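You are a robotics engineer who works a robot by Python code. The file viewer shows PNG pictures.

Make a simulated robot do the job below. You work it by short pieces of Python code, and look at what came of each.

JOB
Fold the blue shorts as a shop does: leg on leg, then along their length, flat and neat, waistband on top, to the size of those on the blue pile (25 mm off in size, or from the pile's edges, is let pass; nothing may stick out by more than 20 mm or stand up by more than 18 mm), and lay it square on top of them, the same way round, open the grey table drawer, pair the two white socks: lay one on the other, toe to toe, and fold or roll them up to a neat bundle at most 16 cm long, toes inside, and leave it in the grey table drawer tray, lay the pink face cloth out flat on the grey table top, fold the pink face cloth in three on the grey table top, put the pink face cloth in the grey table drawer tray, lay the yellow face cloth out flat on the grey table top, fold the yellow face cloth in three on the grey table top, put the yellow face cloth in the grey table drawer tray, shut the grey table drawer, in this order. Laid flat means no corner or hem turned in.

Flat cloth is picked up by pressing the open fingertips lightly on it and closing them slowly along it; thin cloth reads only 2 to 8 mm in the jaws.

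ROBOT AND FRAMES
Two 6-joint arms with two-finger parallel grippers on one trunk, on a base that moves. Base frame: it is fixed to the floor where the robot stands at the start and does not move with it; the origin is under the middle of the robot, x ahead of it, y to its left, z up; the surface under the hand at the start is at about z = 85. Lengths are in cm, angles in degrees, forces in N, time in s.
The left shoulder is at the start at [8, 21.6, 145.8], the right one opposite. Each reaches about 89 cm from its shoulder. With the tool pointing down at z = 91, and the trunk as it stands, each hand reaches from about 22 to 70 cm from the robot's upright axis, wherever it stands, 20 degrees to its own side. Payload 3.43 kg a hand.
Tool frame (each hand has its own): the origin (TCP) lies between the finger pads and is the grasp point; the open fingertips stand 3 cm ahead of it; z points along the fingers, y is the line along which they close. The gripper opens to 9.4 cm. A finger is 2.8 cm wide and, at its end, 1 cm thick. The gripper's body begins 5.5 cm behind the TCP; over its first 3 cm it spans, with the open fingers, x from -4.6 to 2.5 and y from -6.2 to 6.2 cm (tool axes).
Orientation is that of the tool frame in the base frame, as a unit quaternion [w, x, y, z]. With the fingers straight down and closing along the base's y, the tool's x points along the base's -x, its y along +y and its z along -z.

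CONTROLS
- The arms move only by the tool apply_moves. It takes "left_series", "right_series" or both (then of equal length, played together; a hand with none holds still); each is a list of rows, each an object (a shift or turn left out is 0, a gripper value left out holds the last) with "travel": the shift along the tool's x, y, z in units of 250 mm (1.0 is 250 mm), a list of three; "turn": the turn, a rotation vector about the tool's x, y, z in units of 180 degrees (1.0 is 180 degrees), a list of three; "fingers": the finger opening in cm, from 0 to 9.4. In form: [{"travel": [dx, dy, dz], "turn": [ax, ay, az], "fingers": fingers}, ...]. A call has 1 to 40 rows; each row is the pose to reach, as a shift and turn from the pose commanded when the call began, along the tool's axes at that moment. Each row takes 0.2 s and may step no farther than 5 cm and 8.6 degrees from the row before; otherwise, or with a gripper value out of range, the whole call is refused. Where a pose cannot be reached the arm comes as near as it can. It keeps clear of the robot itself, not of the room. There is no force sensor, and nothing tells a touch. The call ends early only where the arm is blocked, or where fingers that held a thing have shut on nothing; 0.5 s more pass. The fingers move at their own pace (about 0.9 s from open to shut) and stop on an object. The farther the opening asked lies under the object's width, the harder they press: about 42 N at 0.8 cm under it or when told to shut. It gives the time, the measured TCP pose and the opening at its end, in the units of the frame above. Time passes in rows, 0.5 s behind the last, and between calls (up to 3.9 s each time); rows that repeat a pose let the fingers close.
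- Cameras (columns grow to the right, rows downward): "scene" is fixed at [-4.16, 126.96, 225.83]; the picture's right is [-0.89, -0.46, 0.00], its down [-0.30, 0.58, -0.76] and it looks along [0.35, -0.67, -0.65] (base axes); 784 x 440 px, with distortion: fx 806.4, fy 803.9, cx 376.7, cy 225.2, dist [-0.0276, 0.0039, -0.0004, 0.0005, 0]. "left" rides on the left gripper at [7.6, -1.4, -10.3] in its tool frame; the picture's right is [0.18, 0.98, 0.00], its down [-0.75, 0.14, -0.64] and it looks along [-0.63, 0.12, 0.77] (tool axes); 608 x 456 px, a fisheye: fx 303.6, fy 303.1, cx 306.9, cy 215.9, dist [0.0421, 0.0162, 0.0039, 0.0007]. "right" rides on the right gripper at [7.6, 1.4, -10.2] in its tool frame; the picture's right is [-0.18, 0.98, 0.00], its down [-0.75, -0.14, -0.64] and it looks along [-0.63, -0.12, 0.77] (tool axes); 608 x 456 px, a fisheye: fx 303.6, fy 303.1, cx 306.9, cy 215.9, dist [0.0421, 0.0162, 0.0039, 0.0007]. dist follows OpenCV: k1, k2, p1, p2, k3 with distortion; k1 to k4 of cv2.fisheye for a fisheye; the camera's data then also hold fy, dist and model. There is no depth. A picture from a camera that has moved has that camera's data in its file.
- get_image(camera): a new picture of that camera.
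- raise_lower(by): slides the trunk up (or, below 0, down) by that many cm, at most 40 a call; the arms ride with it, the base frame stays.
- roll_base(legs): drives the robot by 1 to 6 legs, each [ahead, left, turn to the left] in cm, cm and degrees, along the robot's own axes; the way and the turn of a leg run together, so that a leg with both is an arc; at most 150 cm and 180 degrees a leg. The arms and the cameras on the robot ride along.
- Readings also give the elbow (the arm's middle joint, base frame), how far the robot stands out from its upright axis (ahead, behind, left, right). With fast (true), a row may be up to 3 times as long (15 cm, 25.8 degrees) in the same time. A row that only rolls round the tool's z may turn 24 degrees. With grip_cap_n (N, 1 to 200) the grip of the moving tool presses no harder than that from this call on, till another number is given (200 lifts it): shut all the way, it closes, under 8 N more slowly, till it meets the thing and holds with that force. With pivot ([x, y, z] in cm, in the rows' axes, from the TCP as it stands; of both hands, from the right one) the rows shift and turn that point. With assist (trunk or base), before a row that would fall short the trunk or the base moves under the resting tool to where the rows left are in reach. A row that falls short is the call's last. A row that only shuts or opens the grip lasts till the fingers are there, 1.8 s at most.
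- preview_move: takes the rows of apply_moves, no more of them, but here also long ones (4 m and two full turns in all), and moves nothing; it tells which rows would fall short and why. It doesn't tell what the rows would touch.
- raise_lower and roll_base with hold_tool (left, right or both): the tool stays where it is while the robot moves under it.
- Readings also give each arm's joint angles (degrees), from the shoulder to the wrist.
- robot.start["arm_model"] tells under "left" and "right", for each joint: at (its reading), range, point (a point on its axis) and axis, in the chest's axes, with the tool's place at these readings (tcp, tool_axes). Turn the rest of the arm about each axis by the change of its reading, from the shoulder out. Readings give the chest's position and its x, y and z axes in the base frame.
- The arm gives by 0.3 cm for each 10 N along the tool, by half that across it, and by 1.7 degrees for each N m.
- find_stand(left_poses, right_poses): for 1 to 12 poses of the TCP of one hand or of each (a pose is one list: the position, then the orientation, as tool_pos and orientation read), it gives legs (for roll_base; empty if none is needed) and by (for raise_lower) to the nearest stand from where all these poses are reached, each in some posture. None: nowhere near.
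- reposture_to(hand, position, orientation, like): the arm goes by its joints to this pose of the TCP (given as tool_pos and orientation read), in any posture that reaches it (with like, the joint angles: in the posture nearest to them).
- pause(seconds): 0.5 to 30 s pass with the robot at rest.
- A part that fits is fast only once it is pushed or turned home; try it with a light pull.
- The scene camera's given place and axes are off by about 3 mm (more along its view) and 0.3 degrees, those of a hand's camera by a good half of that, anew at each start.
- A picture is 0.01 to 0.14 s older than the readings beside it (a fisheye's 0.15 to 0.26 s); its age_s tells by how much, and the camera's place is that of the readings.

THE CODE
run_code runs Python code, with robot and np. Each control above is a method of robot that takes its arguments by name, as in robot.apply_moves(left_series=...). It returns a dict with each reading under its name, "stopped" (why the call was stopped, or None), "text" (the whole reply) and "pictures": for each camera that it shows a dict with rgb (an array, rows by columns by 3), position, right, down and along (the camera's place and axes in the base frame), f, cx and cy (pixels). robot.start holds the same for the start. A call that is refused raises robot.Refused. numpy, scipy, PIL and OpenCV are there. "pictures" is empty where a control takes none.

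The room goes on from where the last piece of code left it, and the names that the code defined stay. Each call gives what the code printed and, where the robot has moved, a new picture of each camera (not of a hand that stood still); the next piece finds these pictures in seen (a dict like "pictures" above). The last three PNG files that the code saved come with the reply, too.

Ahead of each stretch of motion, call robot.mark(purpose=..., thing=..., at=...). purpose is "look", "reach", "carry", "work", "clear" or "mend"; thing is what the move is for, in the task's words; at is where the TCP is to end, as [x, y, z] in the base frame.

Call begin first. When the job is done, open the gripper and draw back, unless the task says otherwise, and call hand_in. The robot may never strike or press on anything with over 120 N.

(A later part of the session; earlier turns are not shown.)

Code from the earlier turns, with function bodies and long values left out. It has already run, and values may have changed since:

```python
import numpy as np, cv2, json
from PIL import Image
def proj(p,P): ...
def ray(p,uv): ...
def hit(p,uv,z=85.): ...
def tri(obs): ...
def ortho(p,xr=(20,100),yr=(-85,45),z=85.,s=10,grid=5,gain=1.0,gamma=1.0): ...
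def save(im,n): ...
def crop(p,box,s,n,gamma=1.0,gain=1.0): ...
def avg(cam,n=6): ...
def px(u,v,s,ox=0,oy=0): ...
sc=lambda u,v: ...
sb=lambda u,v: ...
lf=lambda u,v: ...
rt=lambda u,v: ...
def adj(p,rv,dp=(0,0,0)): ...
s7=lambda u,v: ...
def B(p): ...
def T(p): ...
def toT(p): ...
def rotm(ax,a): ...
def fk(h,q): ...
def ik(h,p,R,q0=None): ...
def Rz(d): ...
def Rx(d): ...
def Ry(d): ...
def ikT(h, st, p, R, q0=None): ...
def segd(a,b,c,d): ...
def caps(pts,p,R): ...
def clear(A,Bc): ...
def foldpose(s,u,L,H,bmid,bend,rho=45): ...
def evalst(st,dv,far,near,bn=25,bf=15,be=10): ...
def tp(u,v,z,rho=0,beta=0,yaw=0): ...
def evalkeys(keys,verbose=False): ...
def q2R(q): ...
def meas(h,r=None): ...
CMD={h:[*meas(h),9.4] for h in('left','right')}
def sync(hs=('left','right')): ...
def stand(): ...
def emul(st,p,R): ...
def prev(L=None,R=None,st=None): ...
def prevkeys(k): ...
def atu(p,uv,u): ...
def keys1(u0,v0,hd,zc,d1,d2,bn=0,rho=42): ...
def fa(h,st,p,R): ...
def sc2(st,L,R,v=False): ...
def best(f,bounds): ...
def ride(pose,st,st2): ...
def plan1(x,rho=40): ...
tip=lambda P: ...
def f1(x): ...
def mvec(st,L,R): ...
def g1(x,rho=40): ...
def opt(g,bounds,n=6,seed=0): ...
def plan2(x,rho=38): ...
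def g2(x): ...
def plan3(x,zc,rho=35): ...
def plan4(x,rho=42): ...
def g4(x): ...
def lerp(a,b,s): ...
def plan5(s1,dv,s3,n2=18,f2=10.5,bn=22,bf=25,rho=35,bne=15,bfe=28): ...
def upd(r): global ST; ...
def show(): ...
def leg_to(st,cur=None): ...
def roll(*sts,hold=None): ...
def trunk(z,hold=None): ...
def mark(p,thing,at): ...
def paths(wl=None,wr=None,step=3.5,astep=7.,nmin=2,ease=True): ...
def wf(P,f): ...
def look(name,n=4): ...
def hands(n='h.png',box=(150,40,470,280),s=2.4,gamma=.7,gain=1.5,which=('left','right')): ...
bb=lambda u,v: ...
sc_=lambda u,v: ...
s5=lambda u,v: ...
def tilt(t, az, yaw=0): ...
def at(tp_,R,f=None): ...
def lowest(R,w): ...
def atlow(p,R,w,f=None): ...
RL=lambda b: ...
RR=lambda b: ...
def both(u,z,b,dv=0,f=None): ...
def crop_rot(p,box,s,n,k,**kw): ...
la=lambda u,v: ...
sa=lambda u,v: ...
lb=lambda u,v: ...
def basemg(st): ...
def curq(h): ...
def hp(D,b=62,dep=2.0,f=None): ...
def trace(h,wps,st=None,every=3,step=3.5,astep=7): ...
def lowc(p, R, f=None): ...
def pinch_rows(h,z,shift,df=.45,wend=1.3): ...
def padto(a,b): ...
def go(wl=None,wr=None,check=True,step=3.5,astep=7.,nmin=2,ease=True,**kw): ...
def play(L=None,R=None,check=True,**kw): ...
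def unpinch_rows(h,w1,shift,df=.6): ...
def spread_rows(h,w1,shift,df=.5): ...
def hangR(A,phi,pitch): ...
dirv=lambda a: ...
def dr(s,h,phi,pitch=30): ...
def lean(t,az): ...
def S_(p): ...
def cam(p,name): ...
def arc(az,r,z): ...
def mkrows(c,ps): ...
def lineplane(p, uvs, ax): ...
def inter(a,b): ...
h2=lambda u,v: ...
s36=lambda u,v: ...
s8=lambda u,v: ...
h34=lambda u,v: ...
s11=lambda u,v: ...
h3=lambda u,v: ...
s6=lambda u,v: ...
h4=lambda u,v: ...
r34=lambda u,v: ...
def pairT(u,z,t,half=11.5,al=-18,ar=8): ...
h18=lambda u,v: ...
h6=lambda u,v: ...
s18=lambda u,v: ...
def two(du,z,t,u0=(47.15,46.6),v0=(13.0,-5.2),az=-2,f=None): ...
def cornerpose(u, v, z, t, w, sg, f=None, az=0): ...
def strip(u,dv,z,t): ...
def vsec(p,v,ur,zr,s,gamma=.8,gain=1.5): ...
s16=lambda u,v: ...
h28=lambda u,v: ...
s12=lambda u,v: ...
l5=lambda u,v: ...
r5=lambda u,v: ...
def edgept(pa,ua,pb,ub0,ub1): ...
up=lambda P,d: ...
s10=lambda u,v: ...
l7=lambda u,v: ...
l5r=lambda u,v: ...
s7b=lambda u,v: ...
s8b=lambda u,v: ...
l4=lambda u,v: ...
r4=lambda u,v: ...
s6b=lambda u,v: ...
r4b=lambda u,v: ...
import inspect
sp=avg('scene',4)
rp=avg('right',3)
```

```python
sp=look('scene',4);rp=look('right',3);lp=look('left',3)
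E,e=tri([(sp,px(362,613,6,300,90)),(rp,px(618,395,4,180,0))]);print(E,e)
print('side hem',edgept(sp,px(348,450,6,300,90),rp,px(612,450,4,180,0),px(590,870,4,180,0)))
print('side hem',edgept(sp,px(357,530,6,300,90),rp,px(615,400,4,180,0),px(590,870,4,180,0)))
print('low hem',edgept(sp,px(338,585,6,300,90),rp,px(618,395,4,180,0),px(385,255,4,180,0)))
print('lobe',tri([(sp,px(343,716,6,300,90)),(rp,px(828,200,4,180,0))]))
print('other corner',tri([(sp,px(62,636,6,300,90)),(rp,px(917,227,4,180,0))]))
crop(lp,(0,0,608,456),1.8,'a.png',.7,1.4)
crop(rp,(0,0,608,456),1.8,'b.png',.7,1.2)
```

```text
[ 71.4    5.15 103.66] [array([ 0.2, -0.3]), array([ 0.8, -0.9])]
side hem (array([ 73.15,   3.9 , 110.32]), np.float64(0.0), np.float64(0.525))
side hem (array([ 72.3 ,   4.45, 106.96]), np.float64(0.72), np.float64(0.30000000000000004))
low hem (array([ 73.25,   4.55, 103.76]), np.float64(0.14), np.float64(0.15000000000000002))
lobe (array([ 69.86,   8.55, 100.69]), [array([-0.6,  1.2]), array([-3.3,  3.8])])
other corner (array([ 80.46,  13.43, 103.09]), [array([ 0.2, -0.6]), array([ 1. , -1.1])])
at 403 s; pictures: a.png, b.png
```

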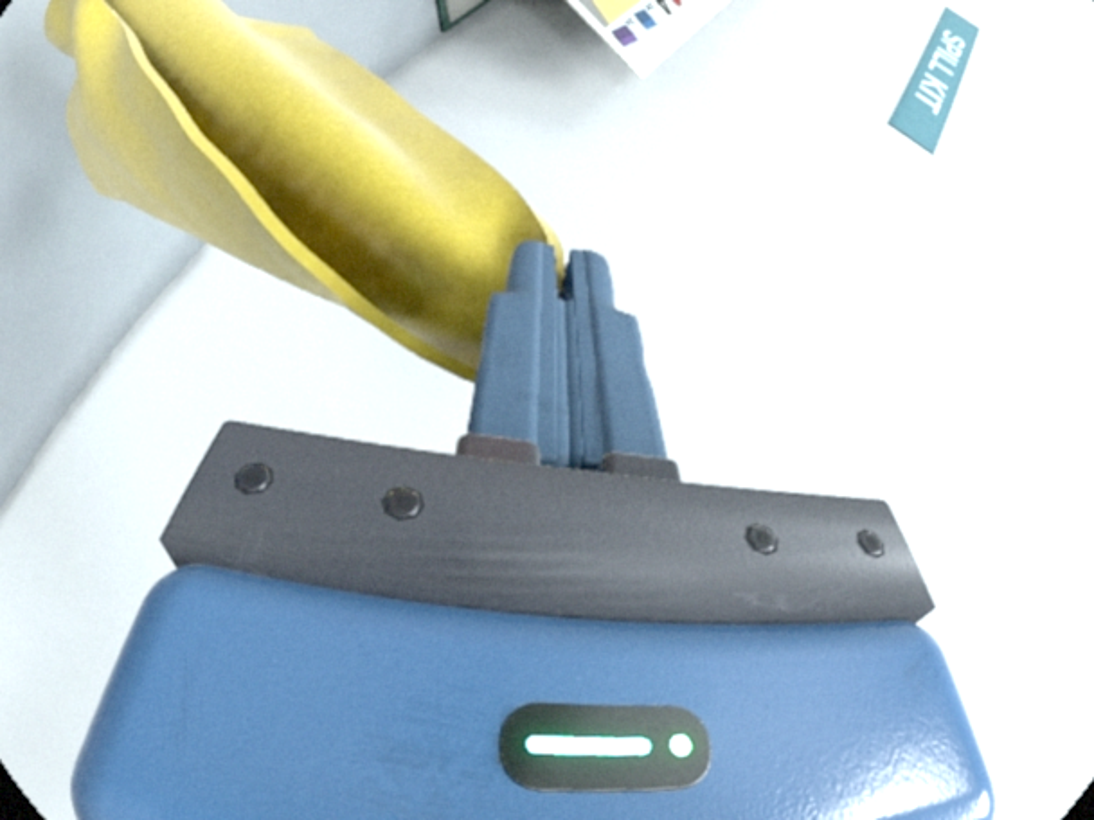

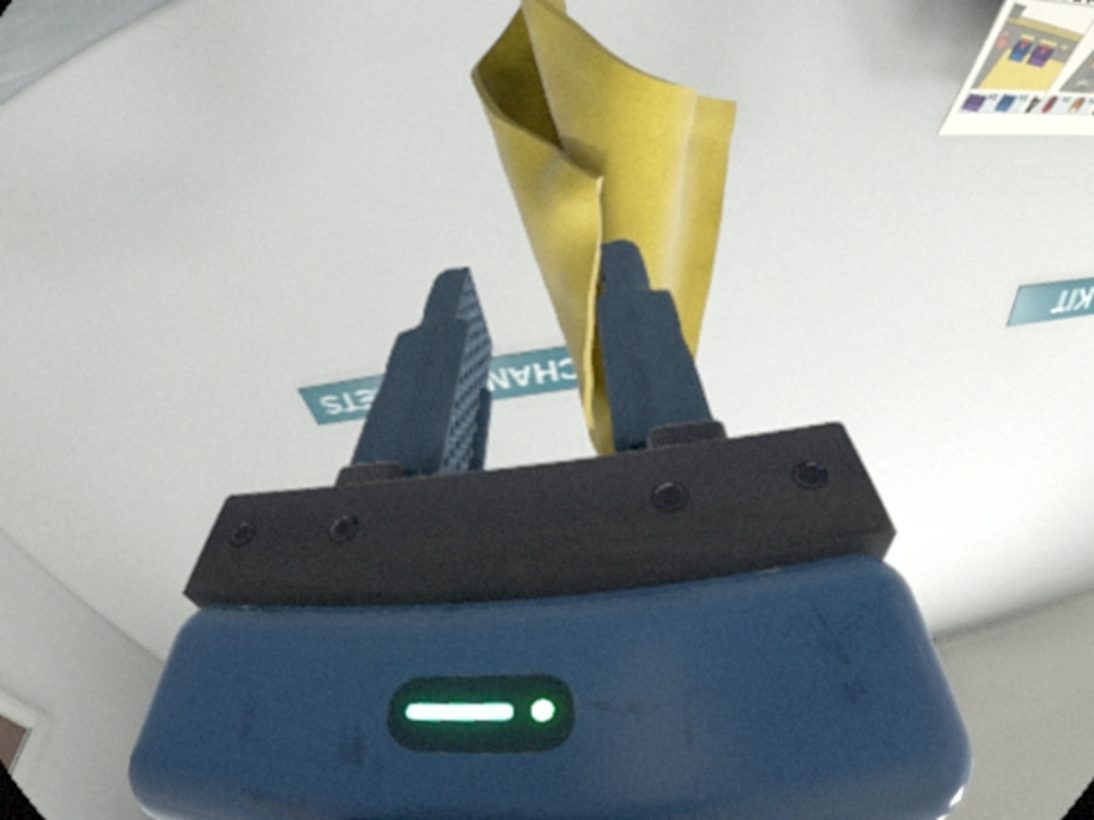

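```python
Rg=tilt(89,-2,0)
w=[at((68.6,4.55,104.8),Rg,3.0),at((73.9,4.5,104.9),Rg,3.0)]
for x in w: print(sc2(stand(),CMD['left'][:2],x[:2],True))
mark('reach','yellow face cloth',tip(w[-1]))
go(None,w,step=2.2)
show()
sp=look('scene',4);rp=look('right',3)
crop(sp,(300,90,460,230),6,'a.png',.8,1.2)
crop(rp,(180,0,440,280),3.5,'b.png',.7,1.4)
```

```text
{'reach': 8, 'yawin': 21, 'yawout': 140, 'el': 94, 'wr': 12, 'sh': 138} {'reach': 40, 'yawin': 21, 'yawout': 140, 'el': 45, 'wr': 72, 'sh': 78} base 4.2 clr 5.5
8.325920426201517
{'reach': 8, 'yawin': 21, 'yawout': 140, 'el': 94, 'wr': 12, 'sh': 138} {'reach': 32, 'yawin': 24, 'yawout': 137, 'el': 54, 'wr': 77, 'sh': 85} base 4.2 clr 7.6
8.325920426201517
stand [  2.3   4.1  -0.2 130. ] t 404.9
left tip [ 75.99   6.44 126.1 ] cmd [ 76.    6.5 126. ] z [ 0.54  0.68 -0.5 ] w 0.26 q [-33.0, 72.2, 0.0, 53.2, -62.5, -103.2, -21.5]
right tip [ 73.87   4.52 104.91] cmd [ 73.9   4.5 104.9] z [ 1.   -0.04 -0.02] w 2.96 q [-30.0, 19.7, 0.0, 91.8, -58.2, -38.2, 52.3]
at 405 s; pictures: scene, right, a.png, b.png
```

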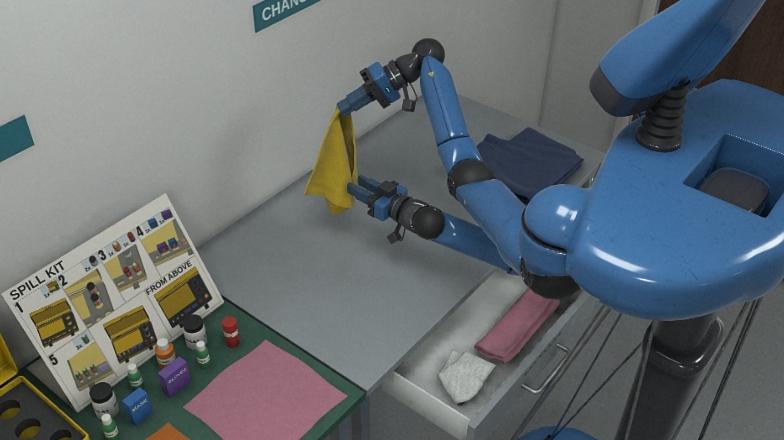

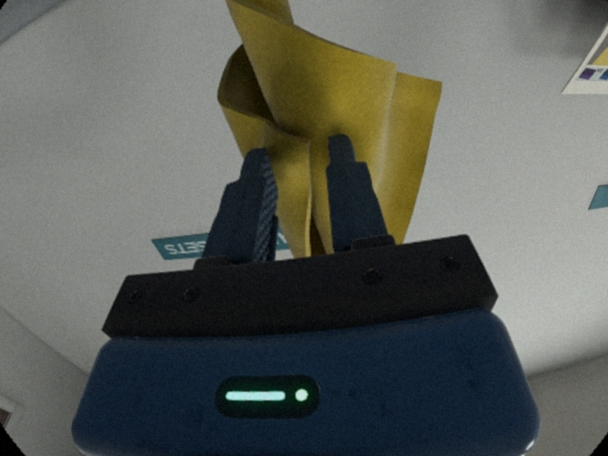

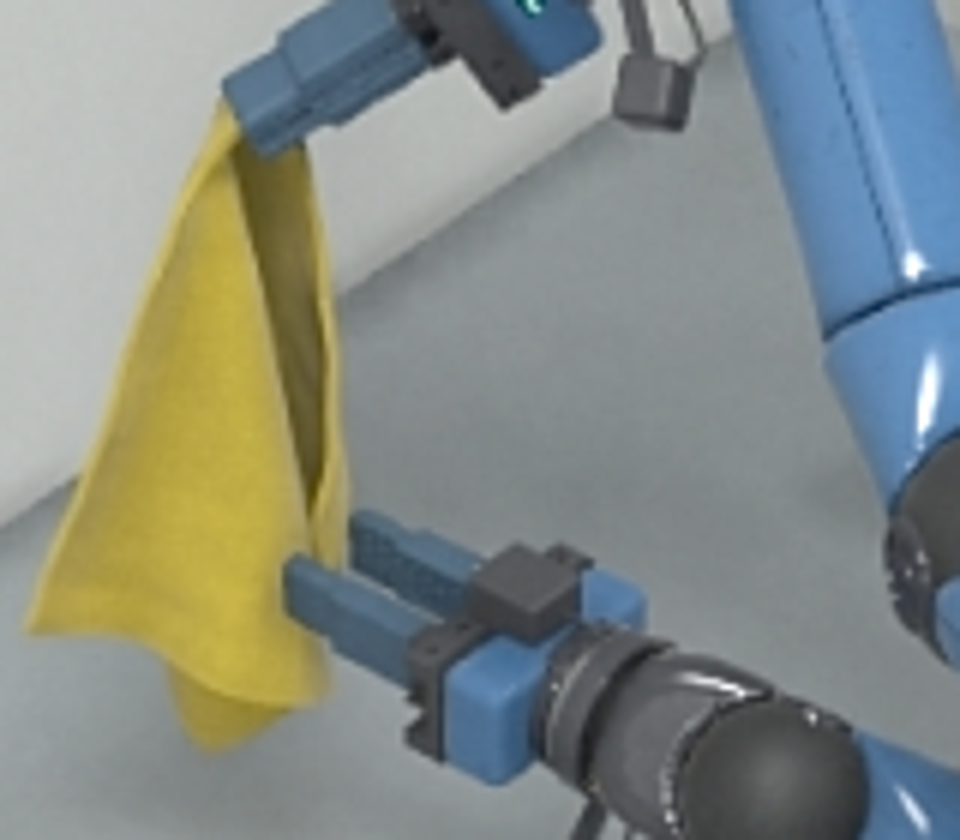

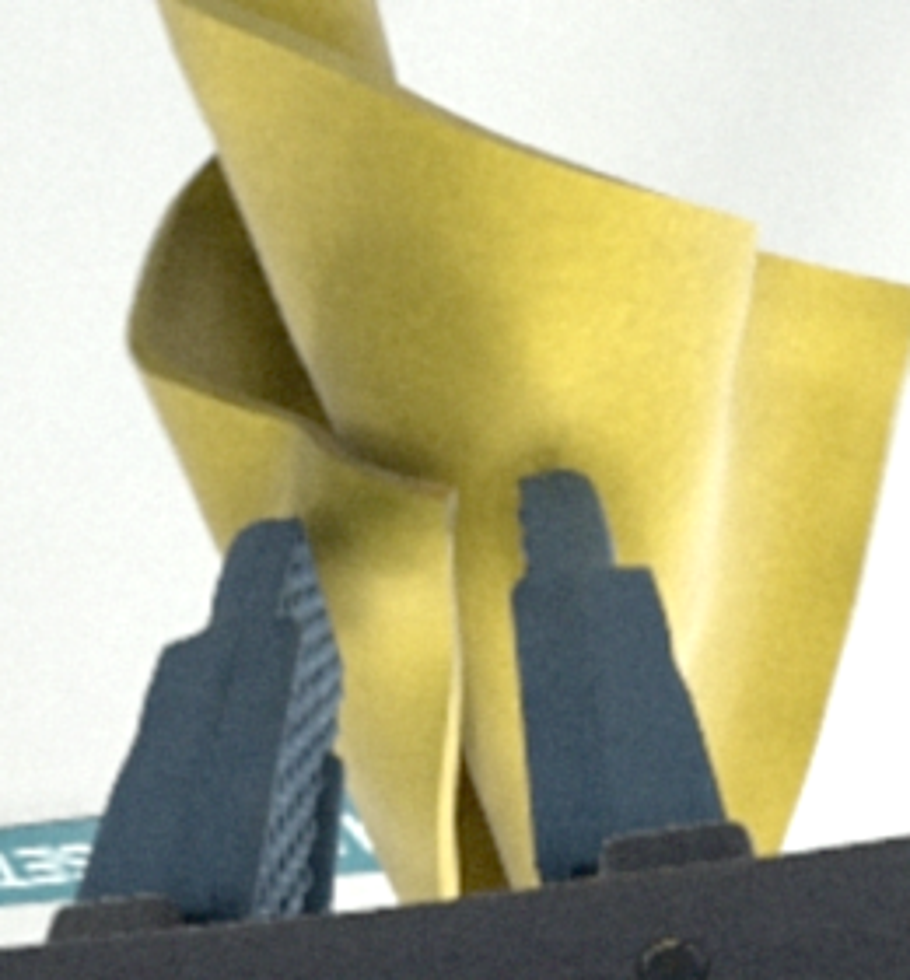

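```python
sp=look('scene',8);lp=look('left',4)
crop(sp,(335,160,385,215),16,'a.png',.8,1.3)
crop(lp,(0,0,200,150),5,'b.png',.8,1.2)
cE=px(455,490,3.5,180,0)
for u in (72,72.5,73,73.5,74,74.5):
    d=ray(rp,cE);o=np.array(rp['position']);X=o+d*(u-o[0])/d[0]
    print(u,X.round(2),((proj(sp,X)+.5-[335,160])*16).round(),((proj(lp,X)+.5)*5).round())
```

```text
72 [ 72.     5.14 102.53] [379. 552.] [236.   1.]
72.5 [ 72.5    5.09 102.76] [357. 526.] [255.  31.]
73 [ 73.     5.03 102.99] [334. 500.] [275.  61.]
73.5 [ 73.5    4.97 103.21] [311. 474.] [294.  91.]
74 [ 74.     4.92 103.44] [289. 448.] [314. 120.]
74.5 [ 74.5    4.86 103.66] [266. 423.] [333. 149.]
at 407 s; pictures: a.png, b.png
```

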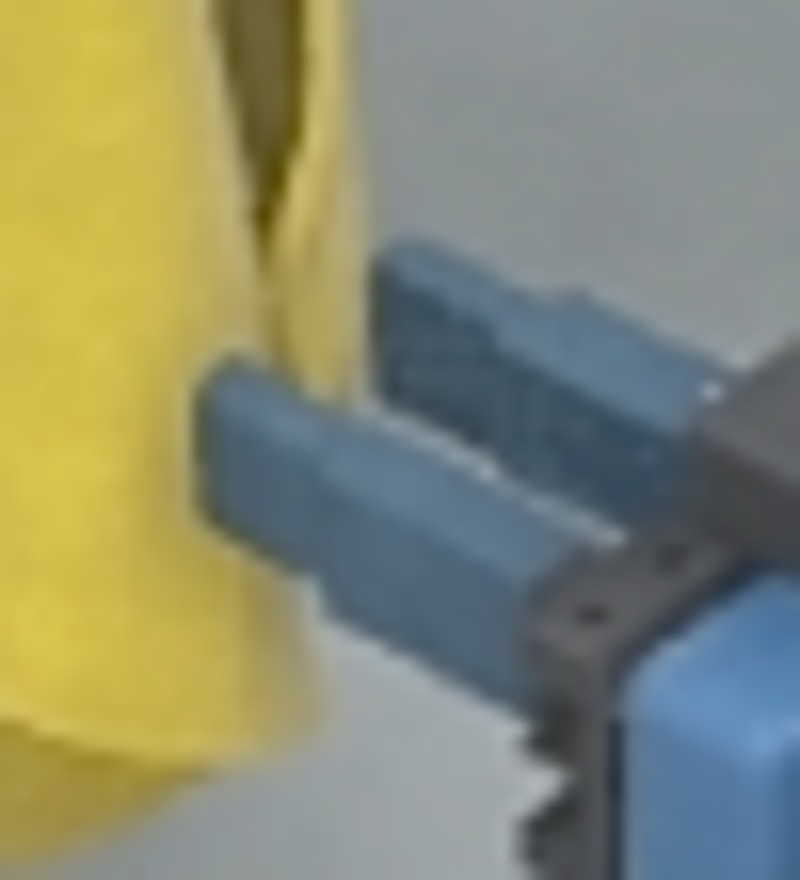

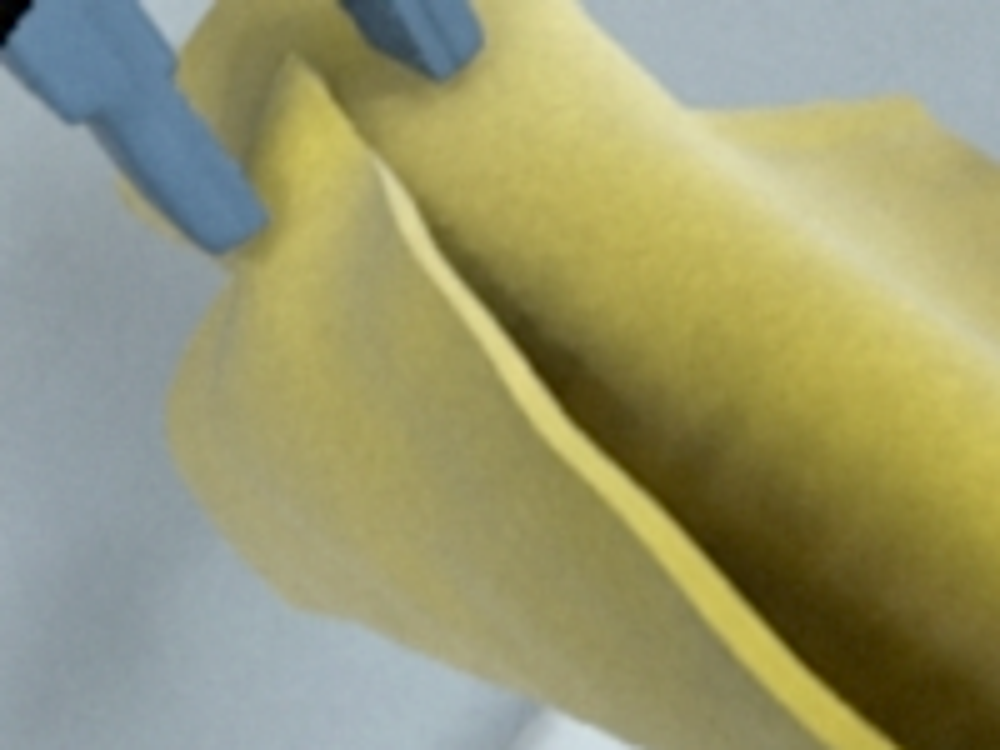

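```python
print('corner',tri([(lp,px(295,55,5)),(rp,px(455,490,3.5,180,0))]))
print('lobe2',tri([(lp,px(168,410,5)),(rp,px(130,345,3.5,180,0))]))
for a in [(270,130),(235,250),(195,325)]:
    print(a,edgept(lp,px(*a,5),rp,px(440,490,3.5,180,0),px(130,360,3.5,180,0)))
for a in [(375,160),(440,270),(550,420)]:
    print('side',a,edgept(lp,px(*a,5),rp,px(456,500,3.5,180,0),px(450,900,3.5,180,0)))
for az in (-10,-20,-30,-35):
    x=at((74.8,3.8,104.2),tilt(89,az,0));print(az,sc2(stand(),CMD['left'][:2],x[:2],True))
```

```text
corner (array([ 73.09,   5.17, 103.05]), [array([-1.7,  1.1]), array([3.5, 0. ])])
lobe2 (array([ 77.1 ,   0.  , 101.25]), [array([-1.4,  0.6]), array([ 2.4, -0.4])])
(270, 130) (array([ 73.82,   4.34, 103.06]), np.float64(0.62), np.float64(0.1))
(235, 250) (array([ 75.18,   2.74, 102.63]), np.float64(0.1), np.float64(0.45))
(195, 325) (array([ 75.93,   1.48, 102.13]), np.float64(0.64), np.float64(0.7000000000000001))
side (375, 160) (array([ 74.93,   5.01, 104.06]), np.float64(7.1), np.float64(0.0))
side (440, 270) (array([ 76.82,   4.74, 104.92]), np.float64(4.74), np.float64(0.0))
side (550, 420) (array([ 79.72,   4.45, 106.28]), np.float64(5.36), np.float64(0.0))
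{'reach': 8, 'yawin': 21, 'yawout': 140, 'el': 94, 'wr': 12, 'sh': 138} {'reach': 27, 'yawin': 22, 'yawout': 139, 'el': 61, 'wr': 70, 'sh': 89} base 4.2 clr 8.8
-10 8.325920426201517
{'reach': 8, 'yawin': 21, 'yawout': 140, 'el': 94, 'wr': 12, 'sh': 138} {'reach': 22, 'yawin': 19, 'yawout': 142, 'el': 69, 'wr': 59, 'sh': 94} base 4.2 clr 8.5
-20 8.325920426201517
{'reach': 8, 'yawin': 21, 'yawout': 140, 'el': 94, 'wr': 12, 'sh': 138} {'reach': 15, 'yawin': 17, 'yawout': 144, 'el': 80, 'wr': 48, 'sh': 100} base 4.2 clr 7.8
-30 8.325920426201517
{'reach': 8, 'yawin': 21, 'yawout': 140, 'el': 94, 'wr': 12, 'sh': 138} {'reach': 12, 'yawin': 16, 'yawout': 145, 'el': 87, 'wr': 42, 'sh': 104} base 4.2 clr 7.0
-35 8.325920426201517
at 407 s; pictures: none, as the robot has not moved
```

```python
w=[at((74.0,3.8,104.5),tilt(89,-18,0),2.3),at((74.5,2.95,104.2),tilt(89,-33,0),1.8)]
mark('reach','yellow face cloth',tip(w[-1]))
go(None,w,step=1.0,astep=6)
show()
sp=look('scene',4);rp=look('right',3);lp=look('left',3)
crop(rp,(180,0,440,280),3.5,'b.png',.7,1.4)
crop(lp,(0,0,200,150),5,'a.png',.8,1.2)
```

```text
stand [  2.3   4.1  -0.2 130. ] t 409.1
left tip [ 76.01   6.46 126.08] cmd [ 76.    6.5 126. ] z [ 0.54  0.68 -0.5 ] w 0.26 q [-33.0, 72.2, 0.0, 53.2, -62.5, -103.2, -21.5]
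right tip [ 74.48   3.03 104.25] cmd [ 74.5    2.95 104.2 ] z [ 0.84 -0.55 -0.01] w 1.56 q [-37.2, 35.7, 0.0, 64.3, -85.6, -70.5, 79.3]
at 410 s; pictures: scene, right, b.png, a.png
```

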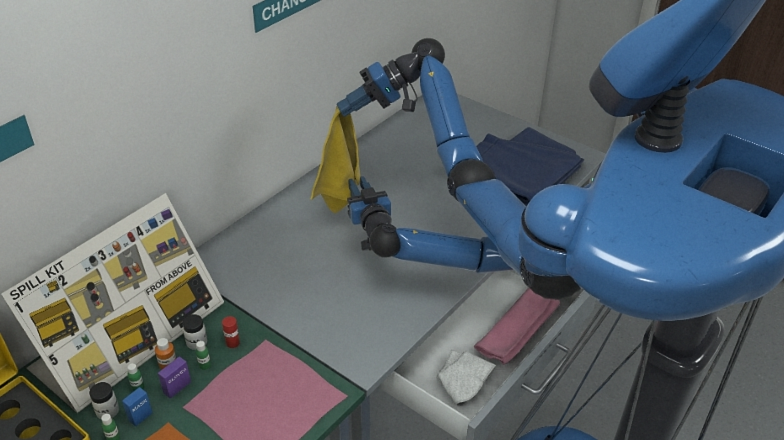

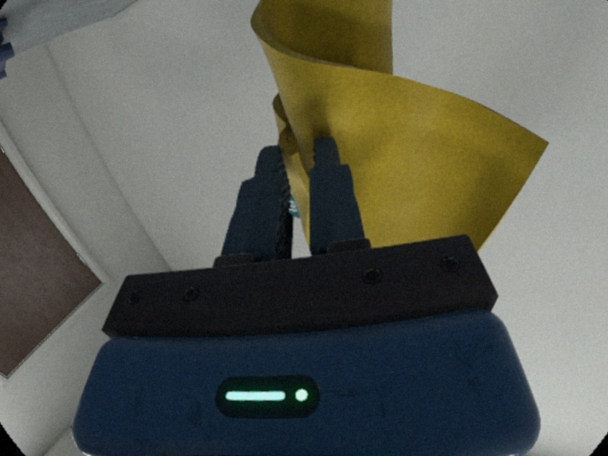

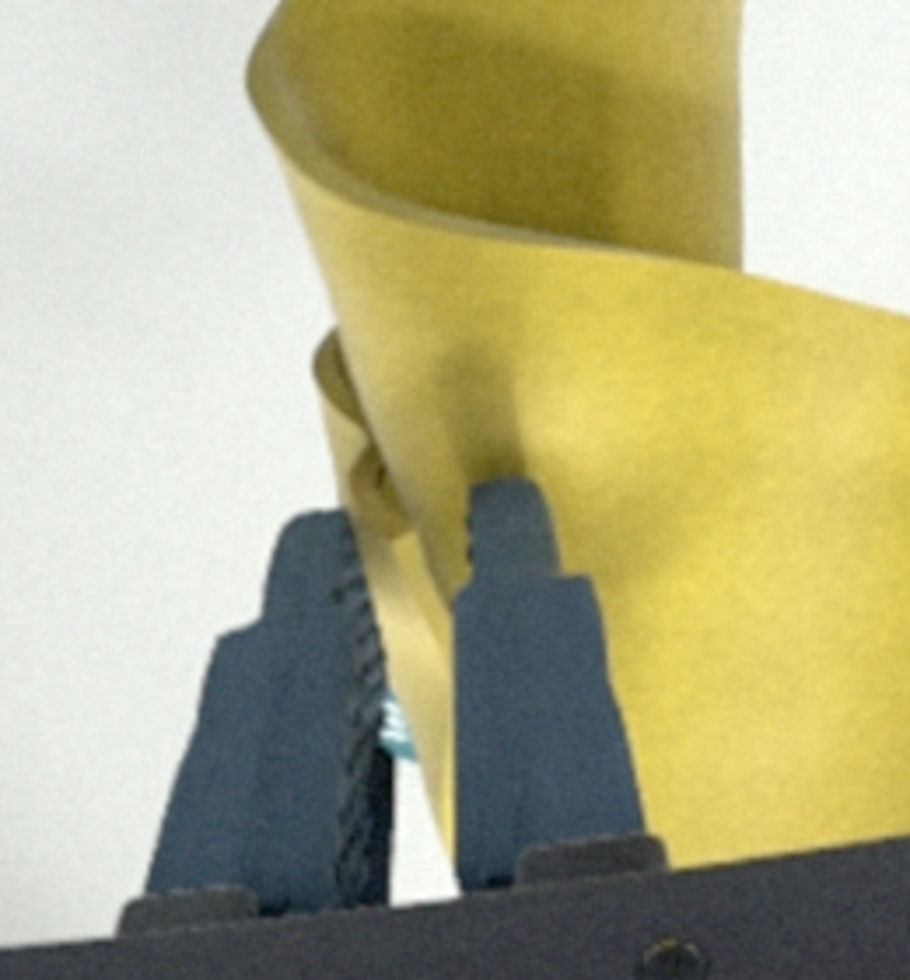

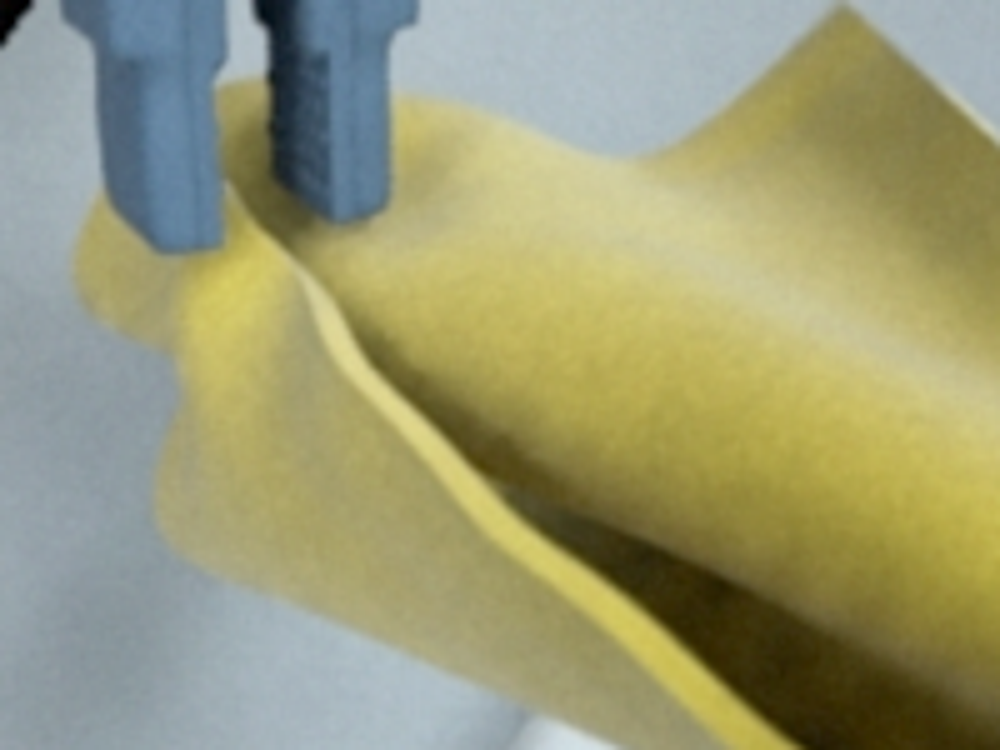

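```python
w=[at((72.3,4.3,105.2),tilt(89,-30,0),2.0),at((70.8,4.9,109.0),tilt(89,-27,0),2.0)]
for x in w: print(sc2(stand(),CMD['left'][:2],x[:2],True))
mark('mend','yellow face cloth',tip(w[-1]))
go(None,w,step=1.6,astep=6)
show()
sp=look('scene',4);rp=look('right',3);lp=look('left',3)
crop(rp,(180,0,440,280),3.5,'b.png',.7,1.4)
crop(lp,(0,0,300,220),3.5,'a.png',.8,1.2)
crop(sp,(300,90,460,230),6,'c.png',.8,1.2)
```

```text
{'reach': 8, 'yawin': 21, 'yawout': 140, 'el': 94, 'wr': 12, 'sh': 138} {'reach': 19, 'yawin': 15, 'yawout': 146, 'el': 73, 'wr': 45, 'sh': 97} base 4.2 clr 7.5
8.325920426201517
{'reach': 8, 'yawin': 21, 'yawout': 140, 'el': 94, 'wr': 12, 'sh': 138} {'reach': 26, 'yawin': 14, 'yawout': 147, 'el': 63, 'wr': 46, 'sh': 95} base 4.2 clr 5.0
8.325920426201517
stand [  2.3   4.1  -0.2 130. ] t 411.2
left tip [ 76.02   6.44 126.09] cmd [ 76.    6.5 126. ] z [ 0.54  0.68 -0.5 ] w 0.26 q [-33.0, 72.2, 0.0, 53.2, -62.5, -103.2, -21.5]
right tip [ 70.75   4.89 108.95] cmd [ 70.8   4.9 109. ] z [ 0.89 -0.45 -0.02] w 1.96 q [-40.2, 29.9, 0.0, 83.1, -79.5, -69.3, 65.0]
at 412 s; pictures: scene, right, b.png, a.png, c.png
```

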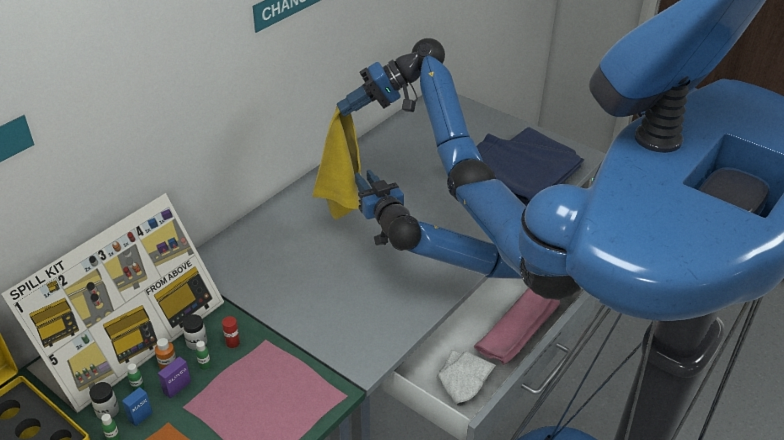

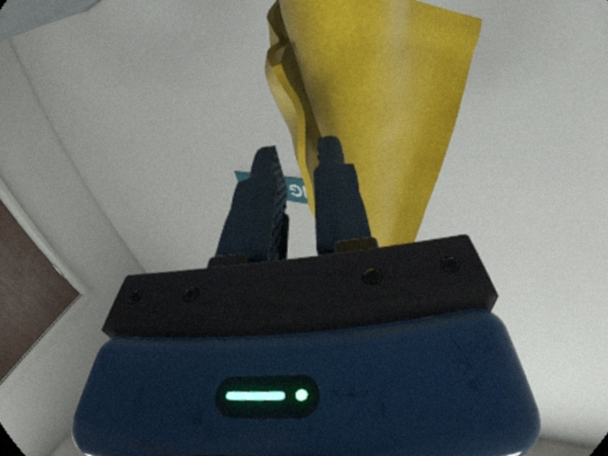

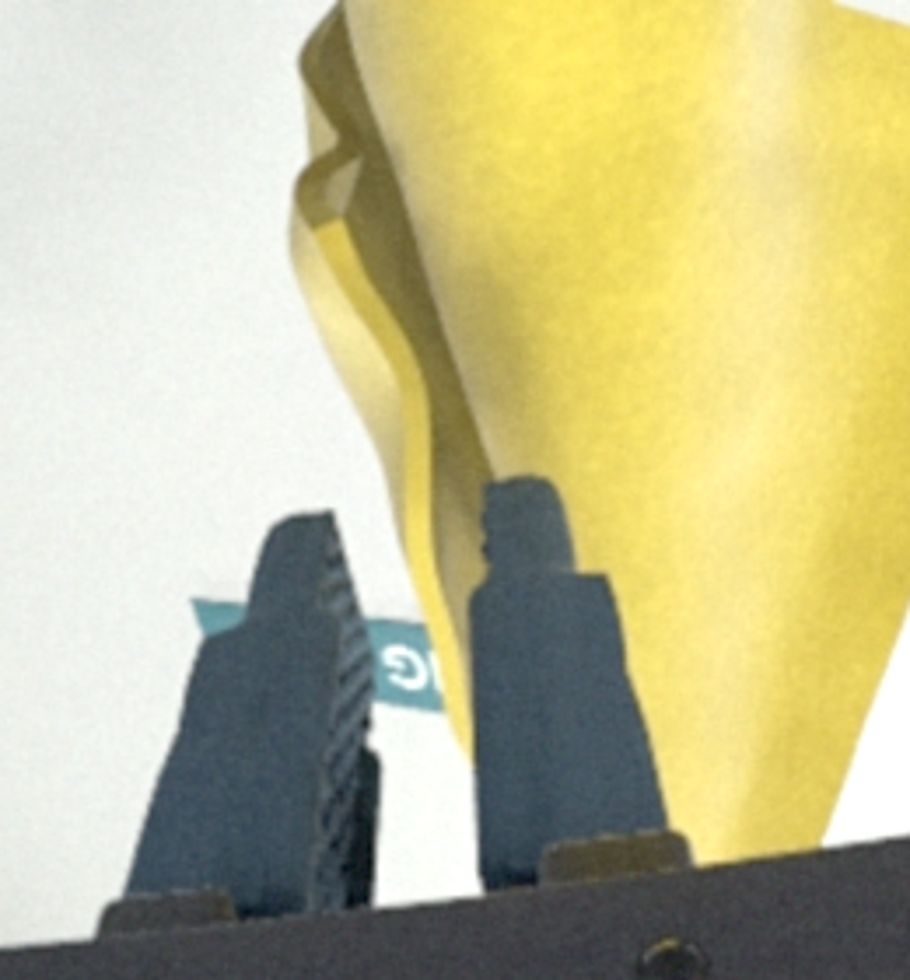

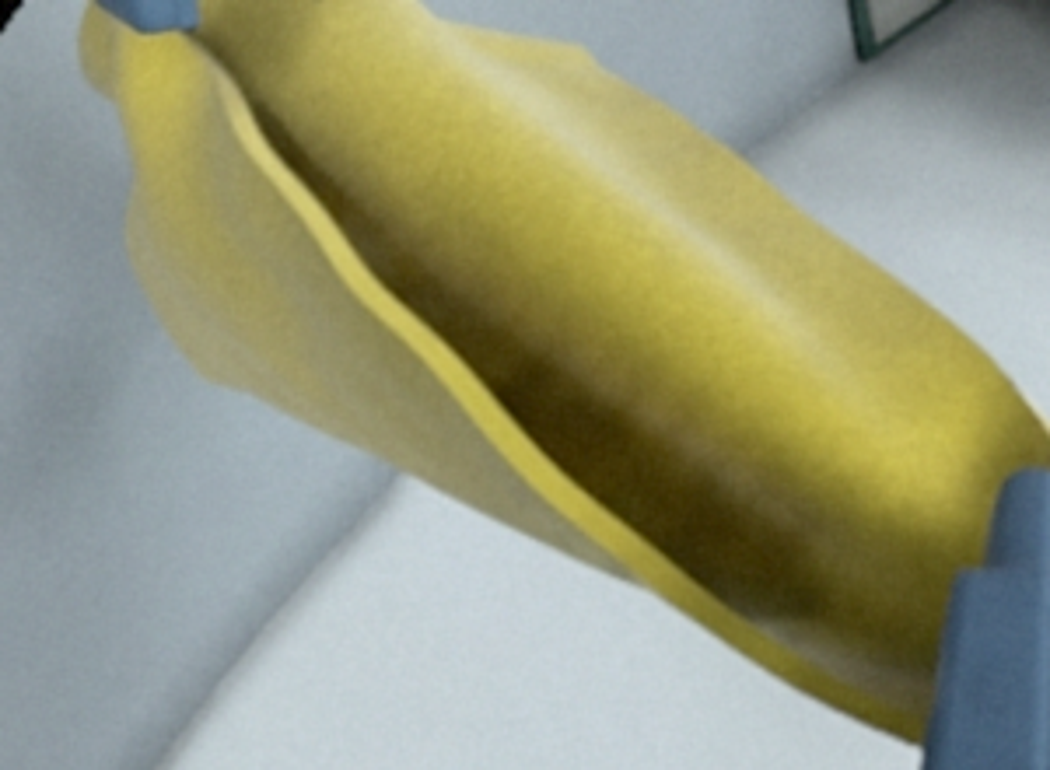

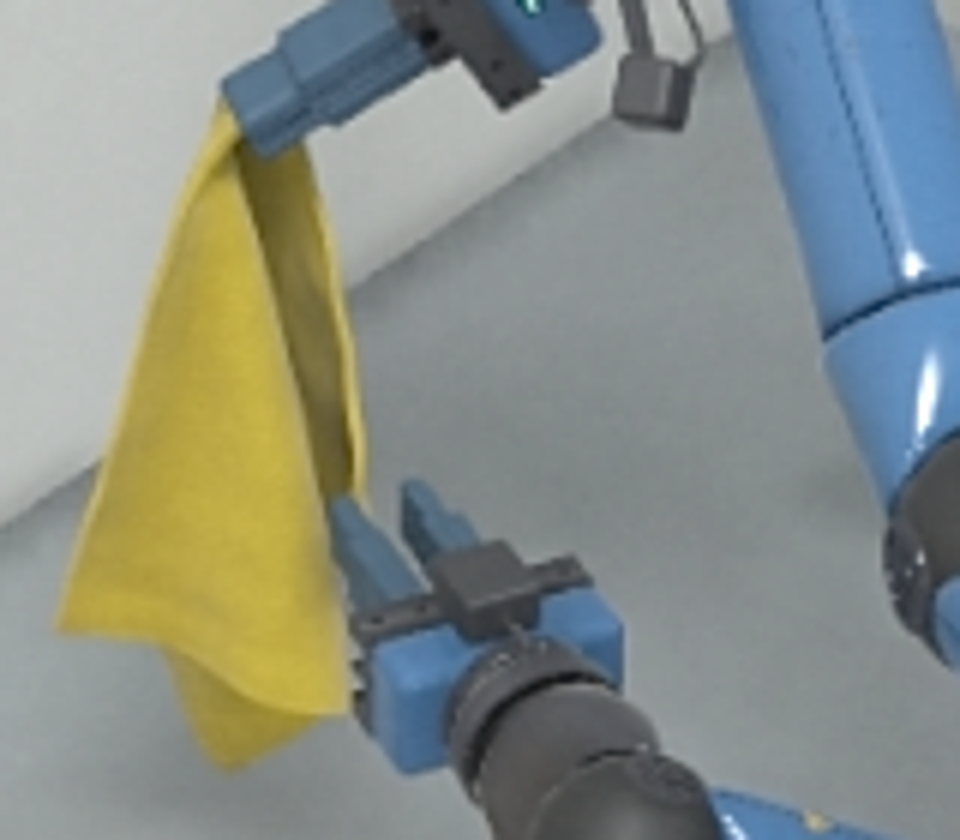

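```python
r_=lambda a,b:px(a,b,3.5,180,0); s_=lambda a,b:px(a,b,6,300,90); l_=lambda a,b:px(a,b,3.5)
hem=[(329,226),(355,272),(385,320),(410,375),(417,430),(419,500),(422,570),(440,650),(462,730)]
lh=[(185,35),(222,75),(250,135),(305,205),(365,290),(430,345),(490,420),(550,485),(640,560),(740,635)]
H=[]
for a in hem:
    best=min((edgept(rp,r_(*a),lp,l_(*b),l_(*c)) for b,c in zip(lh,lh[1:])),key=lambda x:x[1])
    sh=[(358,600),(362,500),(356,400),(345,320),(325,220),(303,145)]
    best2=min((edgept(rp,r_(*a),sp,s_(*b),s_(*c)) for b,c in zip(sh,sh[1:])),key=lambda x:x[1])
    print(a,best[:2],best2[:2]);H.append(best2[0])
o=np.array(rp['position'])
for a,X in zip([(412,226),(428,272),(440,320),(458,375),(477,430),(497,485)],H):
    d=ray(rp,r_(*a));Y=o+d*np.dot(X-o,d);print('body silhouette at the hem depth',Y.round(2),np.linalg.norm(Y-X).round(2))
print(o)
```

```text
(329, 226) (array([ 71.94,   4.29, 104.06]), np.float64(21.98)) (array([ 74.21,   1.96, 104.35]), np.float64(0.1))
(355, 272) (array([ 71.84,   4.37, 104.67]), np.float64(14.88)) (array([ 73.63,   2.65, 105.03]), np.float64(0.24))
(385, 320) (array([ 71.74,   4.47, 105.31]), np.float64(6.54)) (array([ 72.9 ,   3.5 , 105.63]), np.float64(0.22))
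(410, 375) (array([ 71.64,   4.52, 106.07]), np.float64(0.0)) (array([ 72.47,   3.99, 106.38]), np.float64(0.1))
(417, 430) (array([ 71.67,   4.43, 106.93]), np.float64(0.1)) (array([ 72.52,   3.87, 107.31]), np.float64(0.1))
(419, 500) (array([ 71.52,   4.29, 107.99]), np.float64(0.0)) (array([ 73.01,   3.31, 108.79]), np.float64(0.1))
(422, 570) (array([ 71.41,   4.15, 109.14]), np.float64(0.1)) (array([ 73.84,   2.48, 110.69]), np.float64(0.1))
(440, 650) (array([ 72.15,   3.62, 111.19]), np.float64(0.0)) (array([ 74.64,   1.91, 113.1 ]), np.float64(0.1))
(462, 730) (array([ 72.78,   3.28, 113.49]), np.float64(0.1)) (array([ 77.13,   0.32, 117.41]), np.float64(0.1))
body silhouette at the hem depth [ 74.85   3.11 104.64] 1.35
body silhouette at the hem depth [ 74.16   3.64 105.26] 1.15
body silhouette at the hem depth [ 73.27   4.21 105.8 ] 0.82
body silhouette at the hem depth [ 72.78   4.61 106.51] 0.71
body silhouette at the hem depth [ 72.91   4.68 107.47] 0.91
body silhouette at the hem depth [ 73.65   4.44 108.78] 1.3
[ 59.55  12.32 101.53]
at 412 s; pictures: none, as the robot has not moved
```

```python
Rg=tilt(89,-34,0)
w=[at((70.9,3.85,109.9),Rg,2.0),at((73.7,1.9,110.0),Rg,2.0)]
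for x in w: print(sc2(stand(),CMD['left'][:2],x[:2],True))
mark('reach','yellow face cloth',tip(w[-1]))
go(None,w,step=1.2,astep=5)
show()
sp=look('scene',4);rp=look('right',3);lp=look('left',3)
crop(rp,(180,0,440,280),3.5,'b.png',.7,1.4)
crop(lp,(0,0,300,220),3.5,'a.png',.8,1.2)
crop(sp,(300,90,460,230),6,'c.png',.8,1.2)
```

```text
{'reach': 8, 'yawin': 21, 'yawout': 140, 'el': 94, 'wr': 12, 'sh': 138} {'reach': 22, 'yawin': 14, 'yawout': 147, 'el': 68, 'wr': 39, 'sh': 99} base 4.2 clr 4.5
8.325920426201517
{'reach': 8, 'yawin': 21, 'yawout': 140, 'el': 94, 'wr': 12, 'sh': 138} {'reach': 21, 'yawin': 17, 'yawout': 144, 'el': 71, 'wr': 43, 'sh': 101} base 4.2 clr 4.5
8.325920426201517
stand [  2.3   4.1  -0.2 130. ] t 413.2
left tip [ 75.98   6.45 126.1 ] cmd [ 76.    6.5 126. ] z [ 0.54  0.68 -0.5 ] w 0.26 q [-33.0, 72.2, 0.0, 53.2, -62.5, -103.2, -21.5]
right tip [ 73.61   1.94 110.05] cmd [ 73.7   1.9 110. ] z [ 0.83 -0.56 -0.02] w 1.96 q [-36.9, 35.5, 0.0, 75.4, -81.8, -72.3, 67.8]
at 414 s; pictures: scene, right, b.png, a.png, c.png
```

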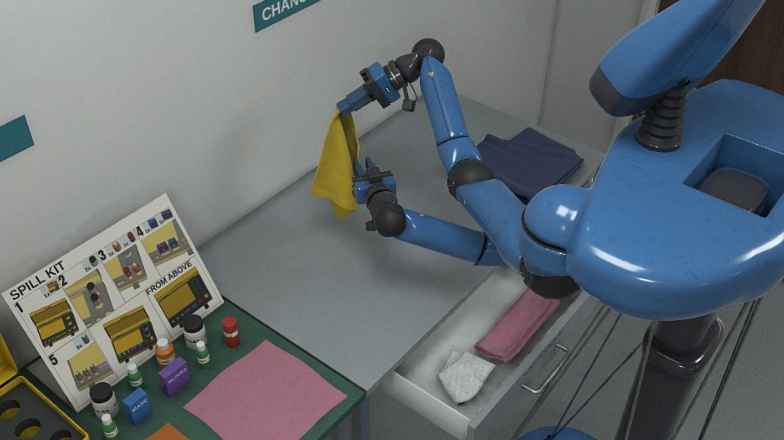

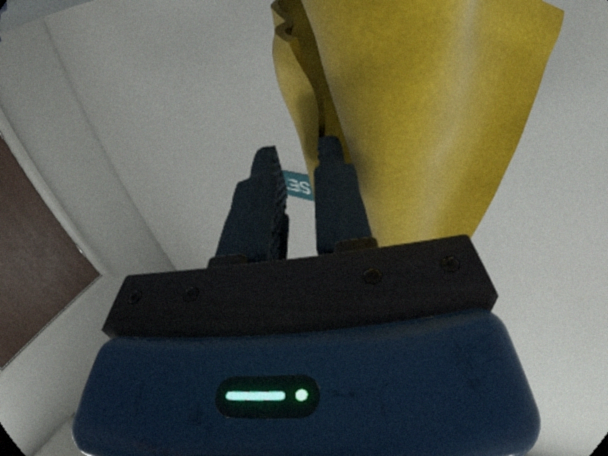

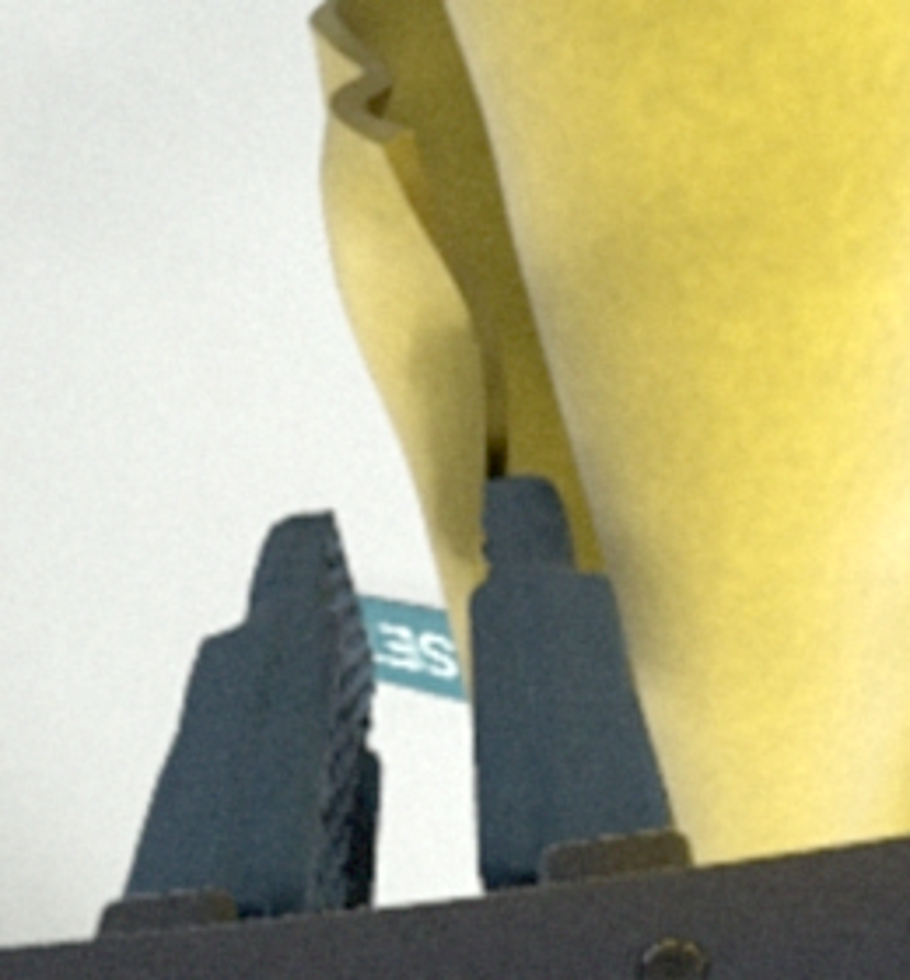

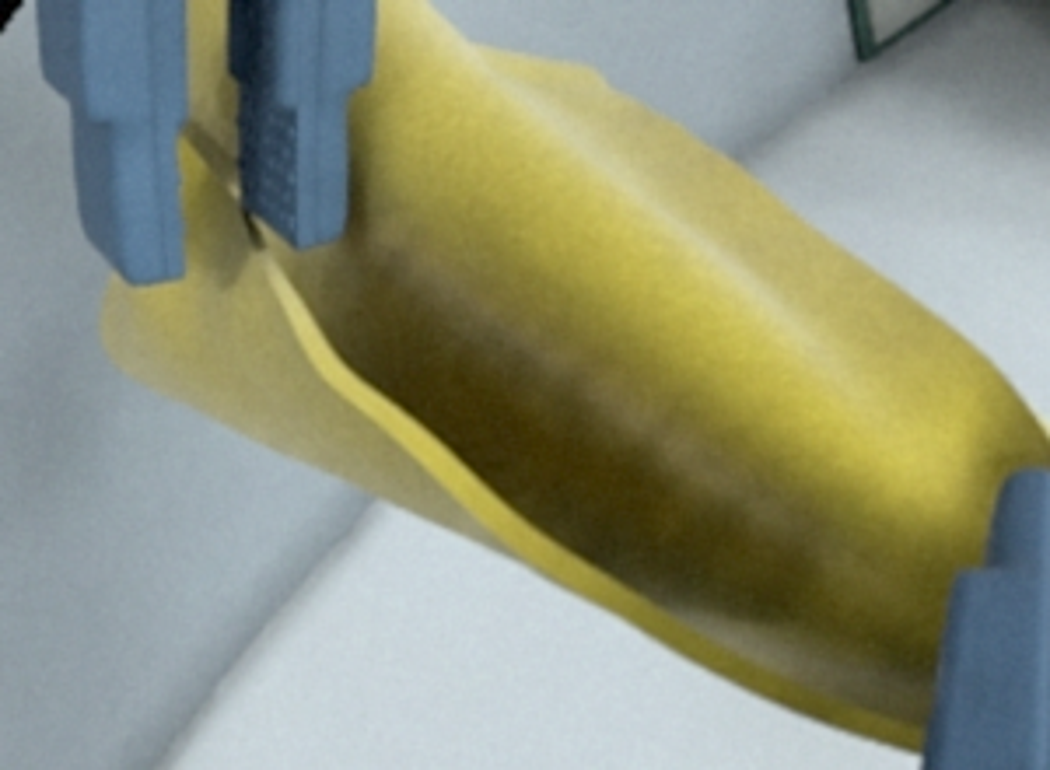

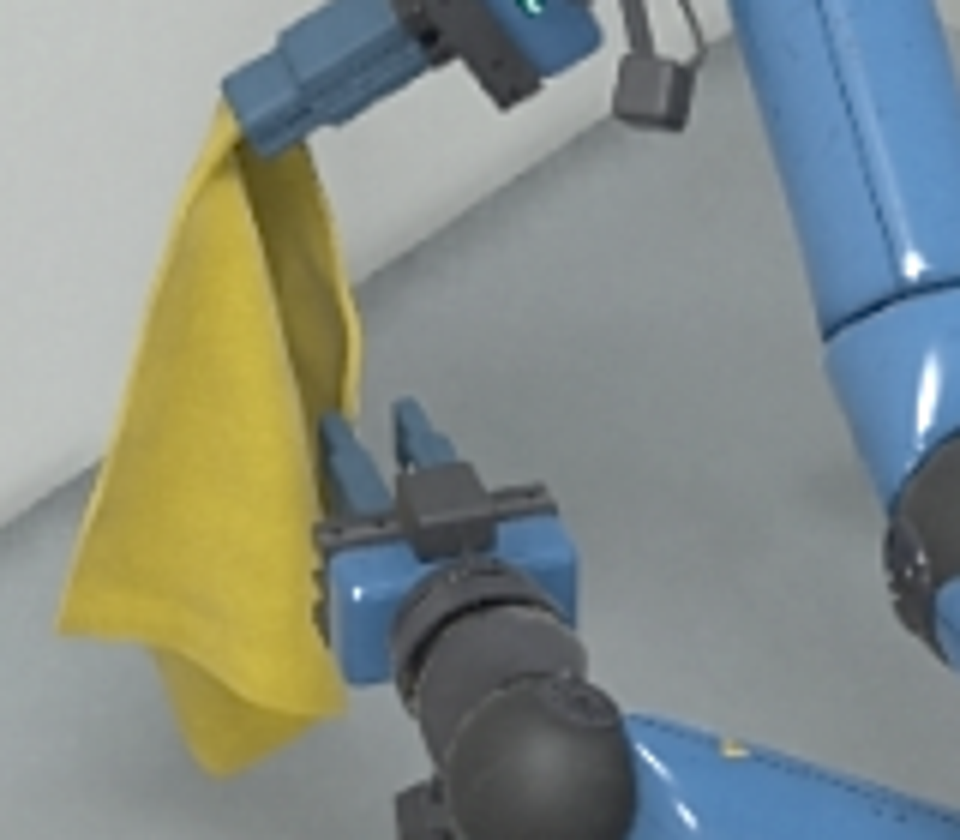

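```python
w=[at((71.9,3.75,110.4),Rg,2.0)]
mark('mend','yellow face cloth',tip(w[-1]))
go(None,w,step=1.2,astep=5)
show()
sp=look('scene',4);rp=look('right',3);lp=look('left',3)
def ovl(p,box,s,n,pts,gamma=.7,gain=1.4):
    im=np.array(Image.fromarray((np.clip((p['rgb']/255.)**gamma*gain,0,1)*255).astype(np.uint8)).crop(box).resize((int((box[2]-box[0])*s),int((box[3]-box[1])*s)),Image.BICUBIC))
    for X,c in pts:
        q=(proj(p,np.array(X,float))+.5-box[:2])*s;cv2.circle(im,(int(q[0]),int(q[1])),3,c,-1)
    save(im,n)
P=CMD['right'];t0=tip(P);R_=P[1]
pts=[(t0+R_@np.array([x,y,z]),c) for x in(-1.4,1.4) for y,c in((1.0,(255,0,0)),(2.0,(0,255,0))) for z in(0,1,2)]
ovl(rp,(180,0,440,280),3.5,'b.png',pts)
ovl(lp,(0,0,300,220),3.5,'a.png',pts,.8,1.2)
```

```text
stand [  2.3   4.1  -0.2 130. ] t 414.6
left tip [ 75.99   6.46 126.1 ] cmd [ 76.    6.5 126. ] z [ 0.54  0.68 -0.5 ] w 0.26 q [-33.0, 72.2, 0.0, 53.2, -62.5, -103.2, -21.5]
right tip [ 71.87   3.77 110.39] cmd [ 71.9    3.75 110.4 ] z [ 0.83 -0.56 -0.02] w 1.96 q [-39.5, 35.2, 0.0, 76.6, -82.6, -74.8, 67.2]
at 415 s; pictures: scene, right, b.png, a.png
```

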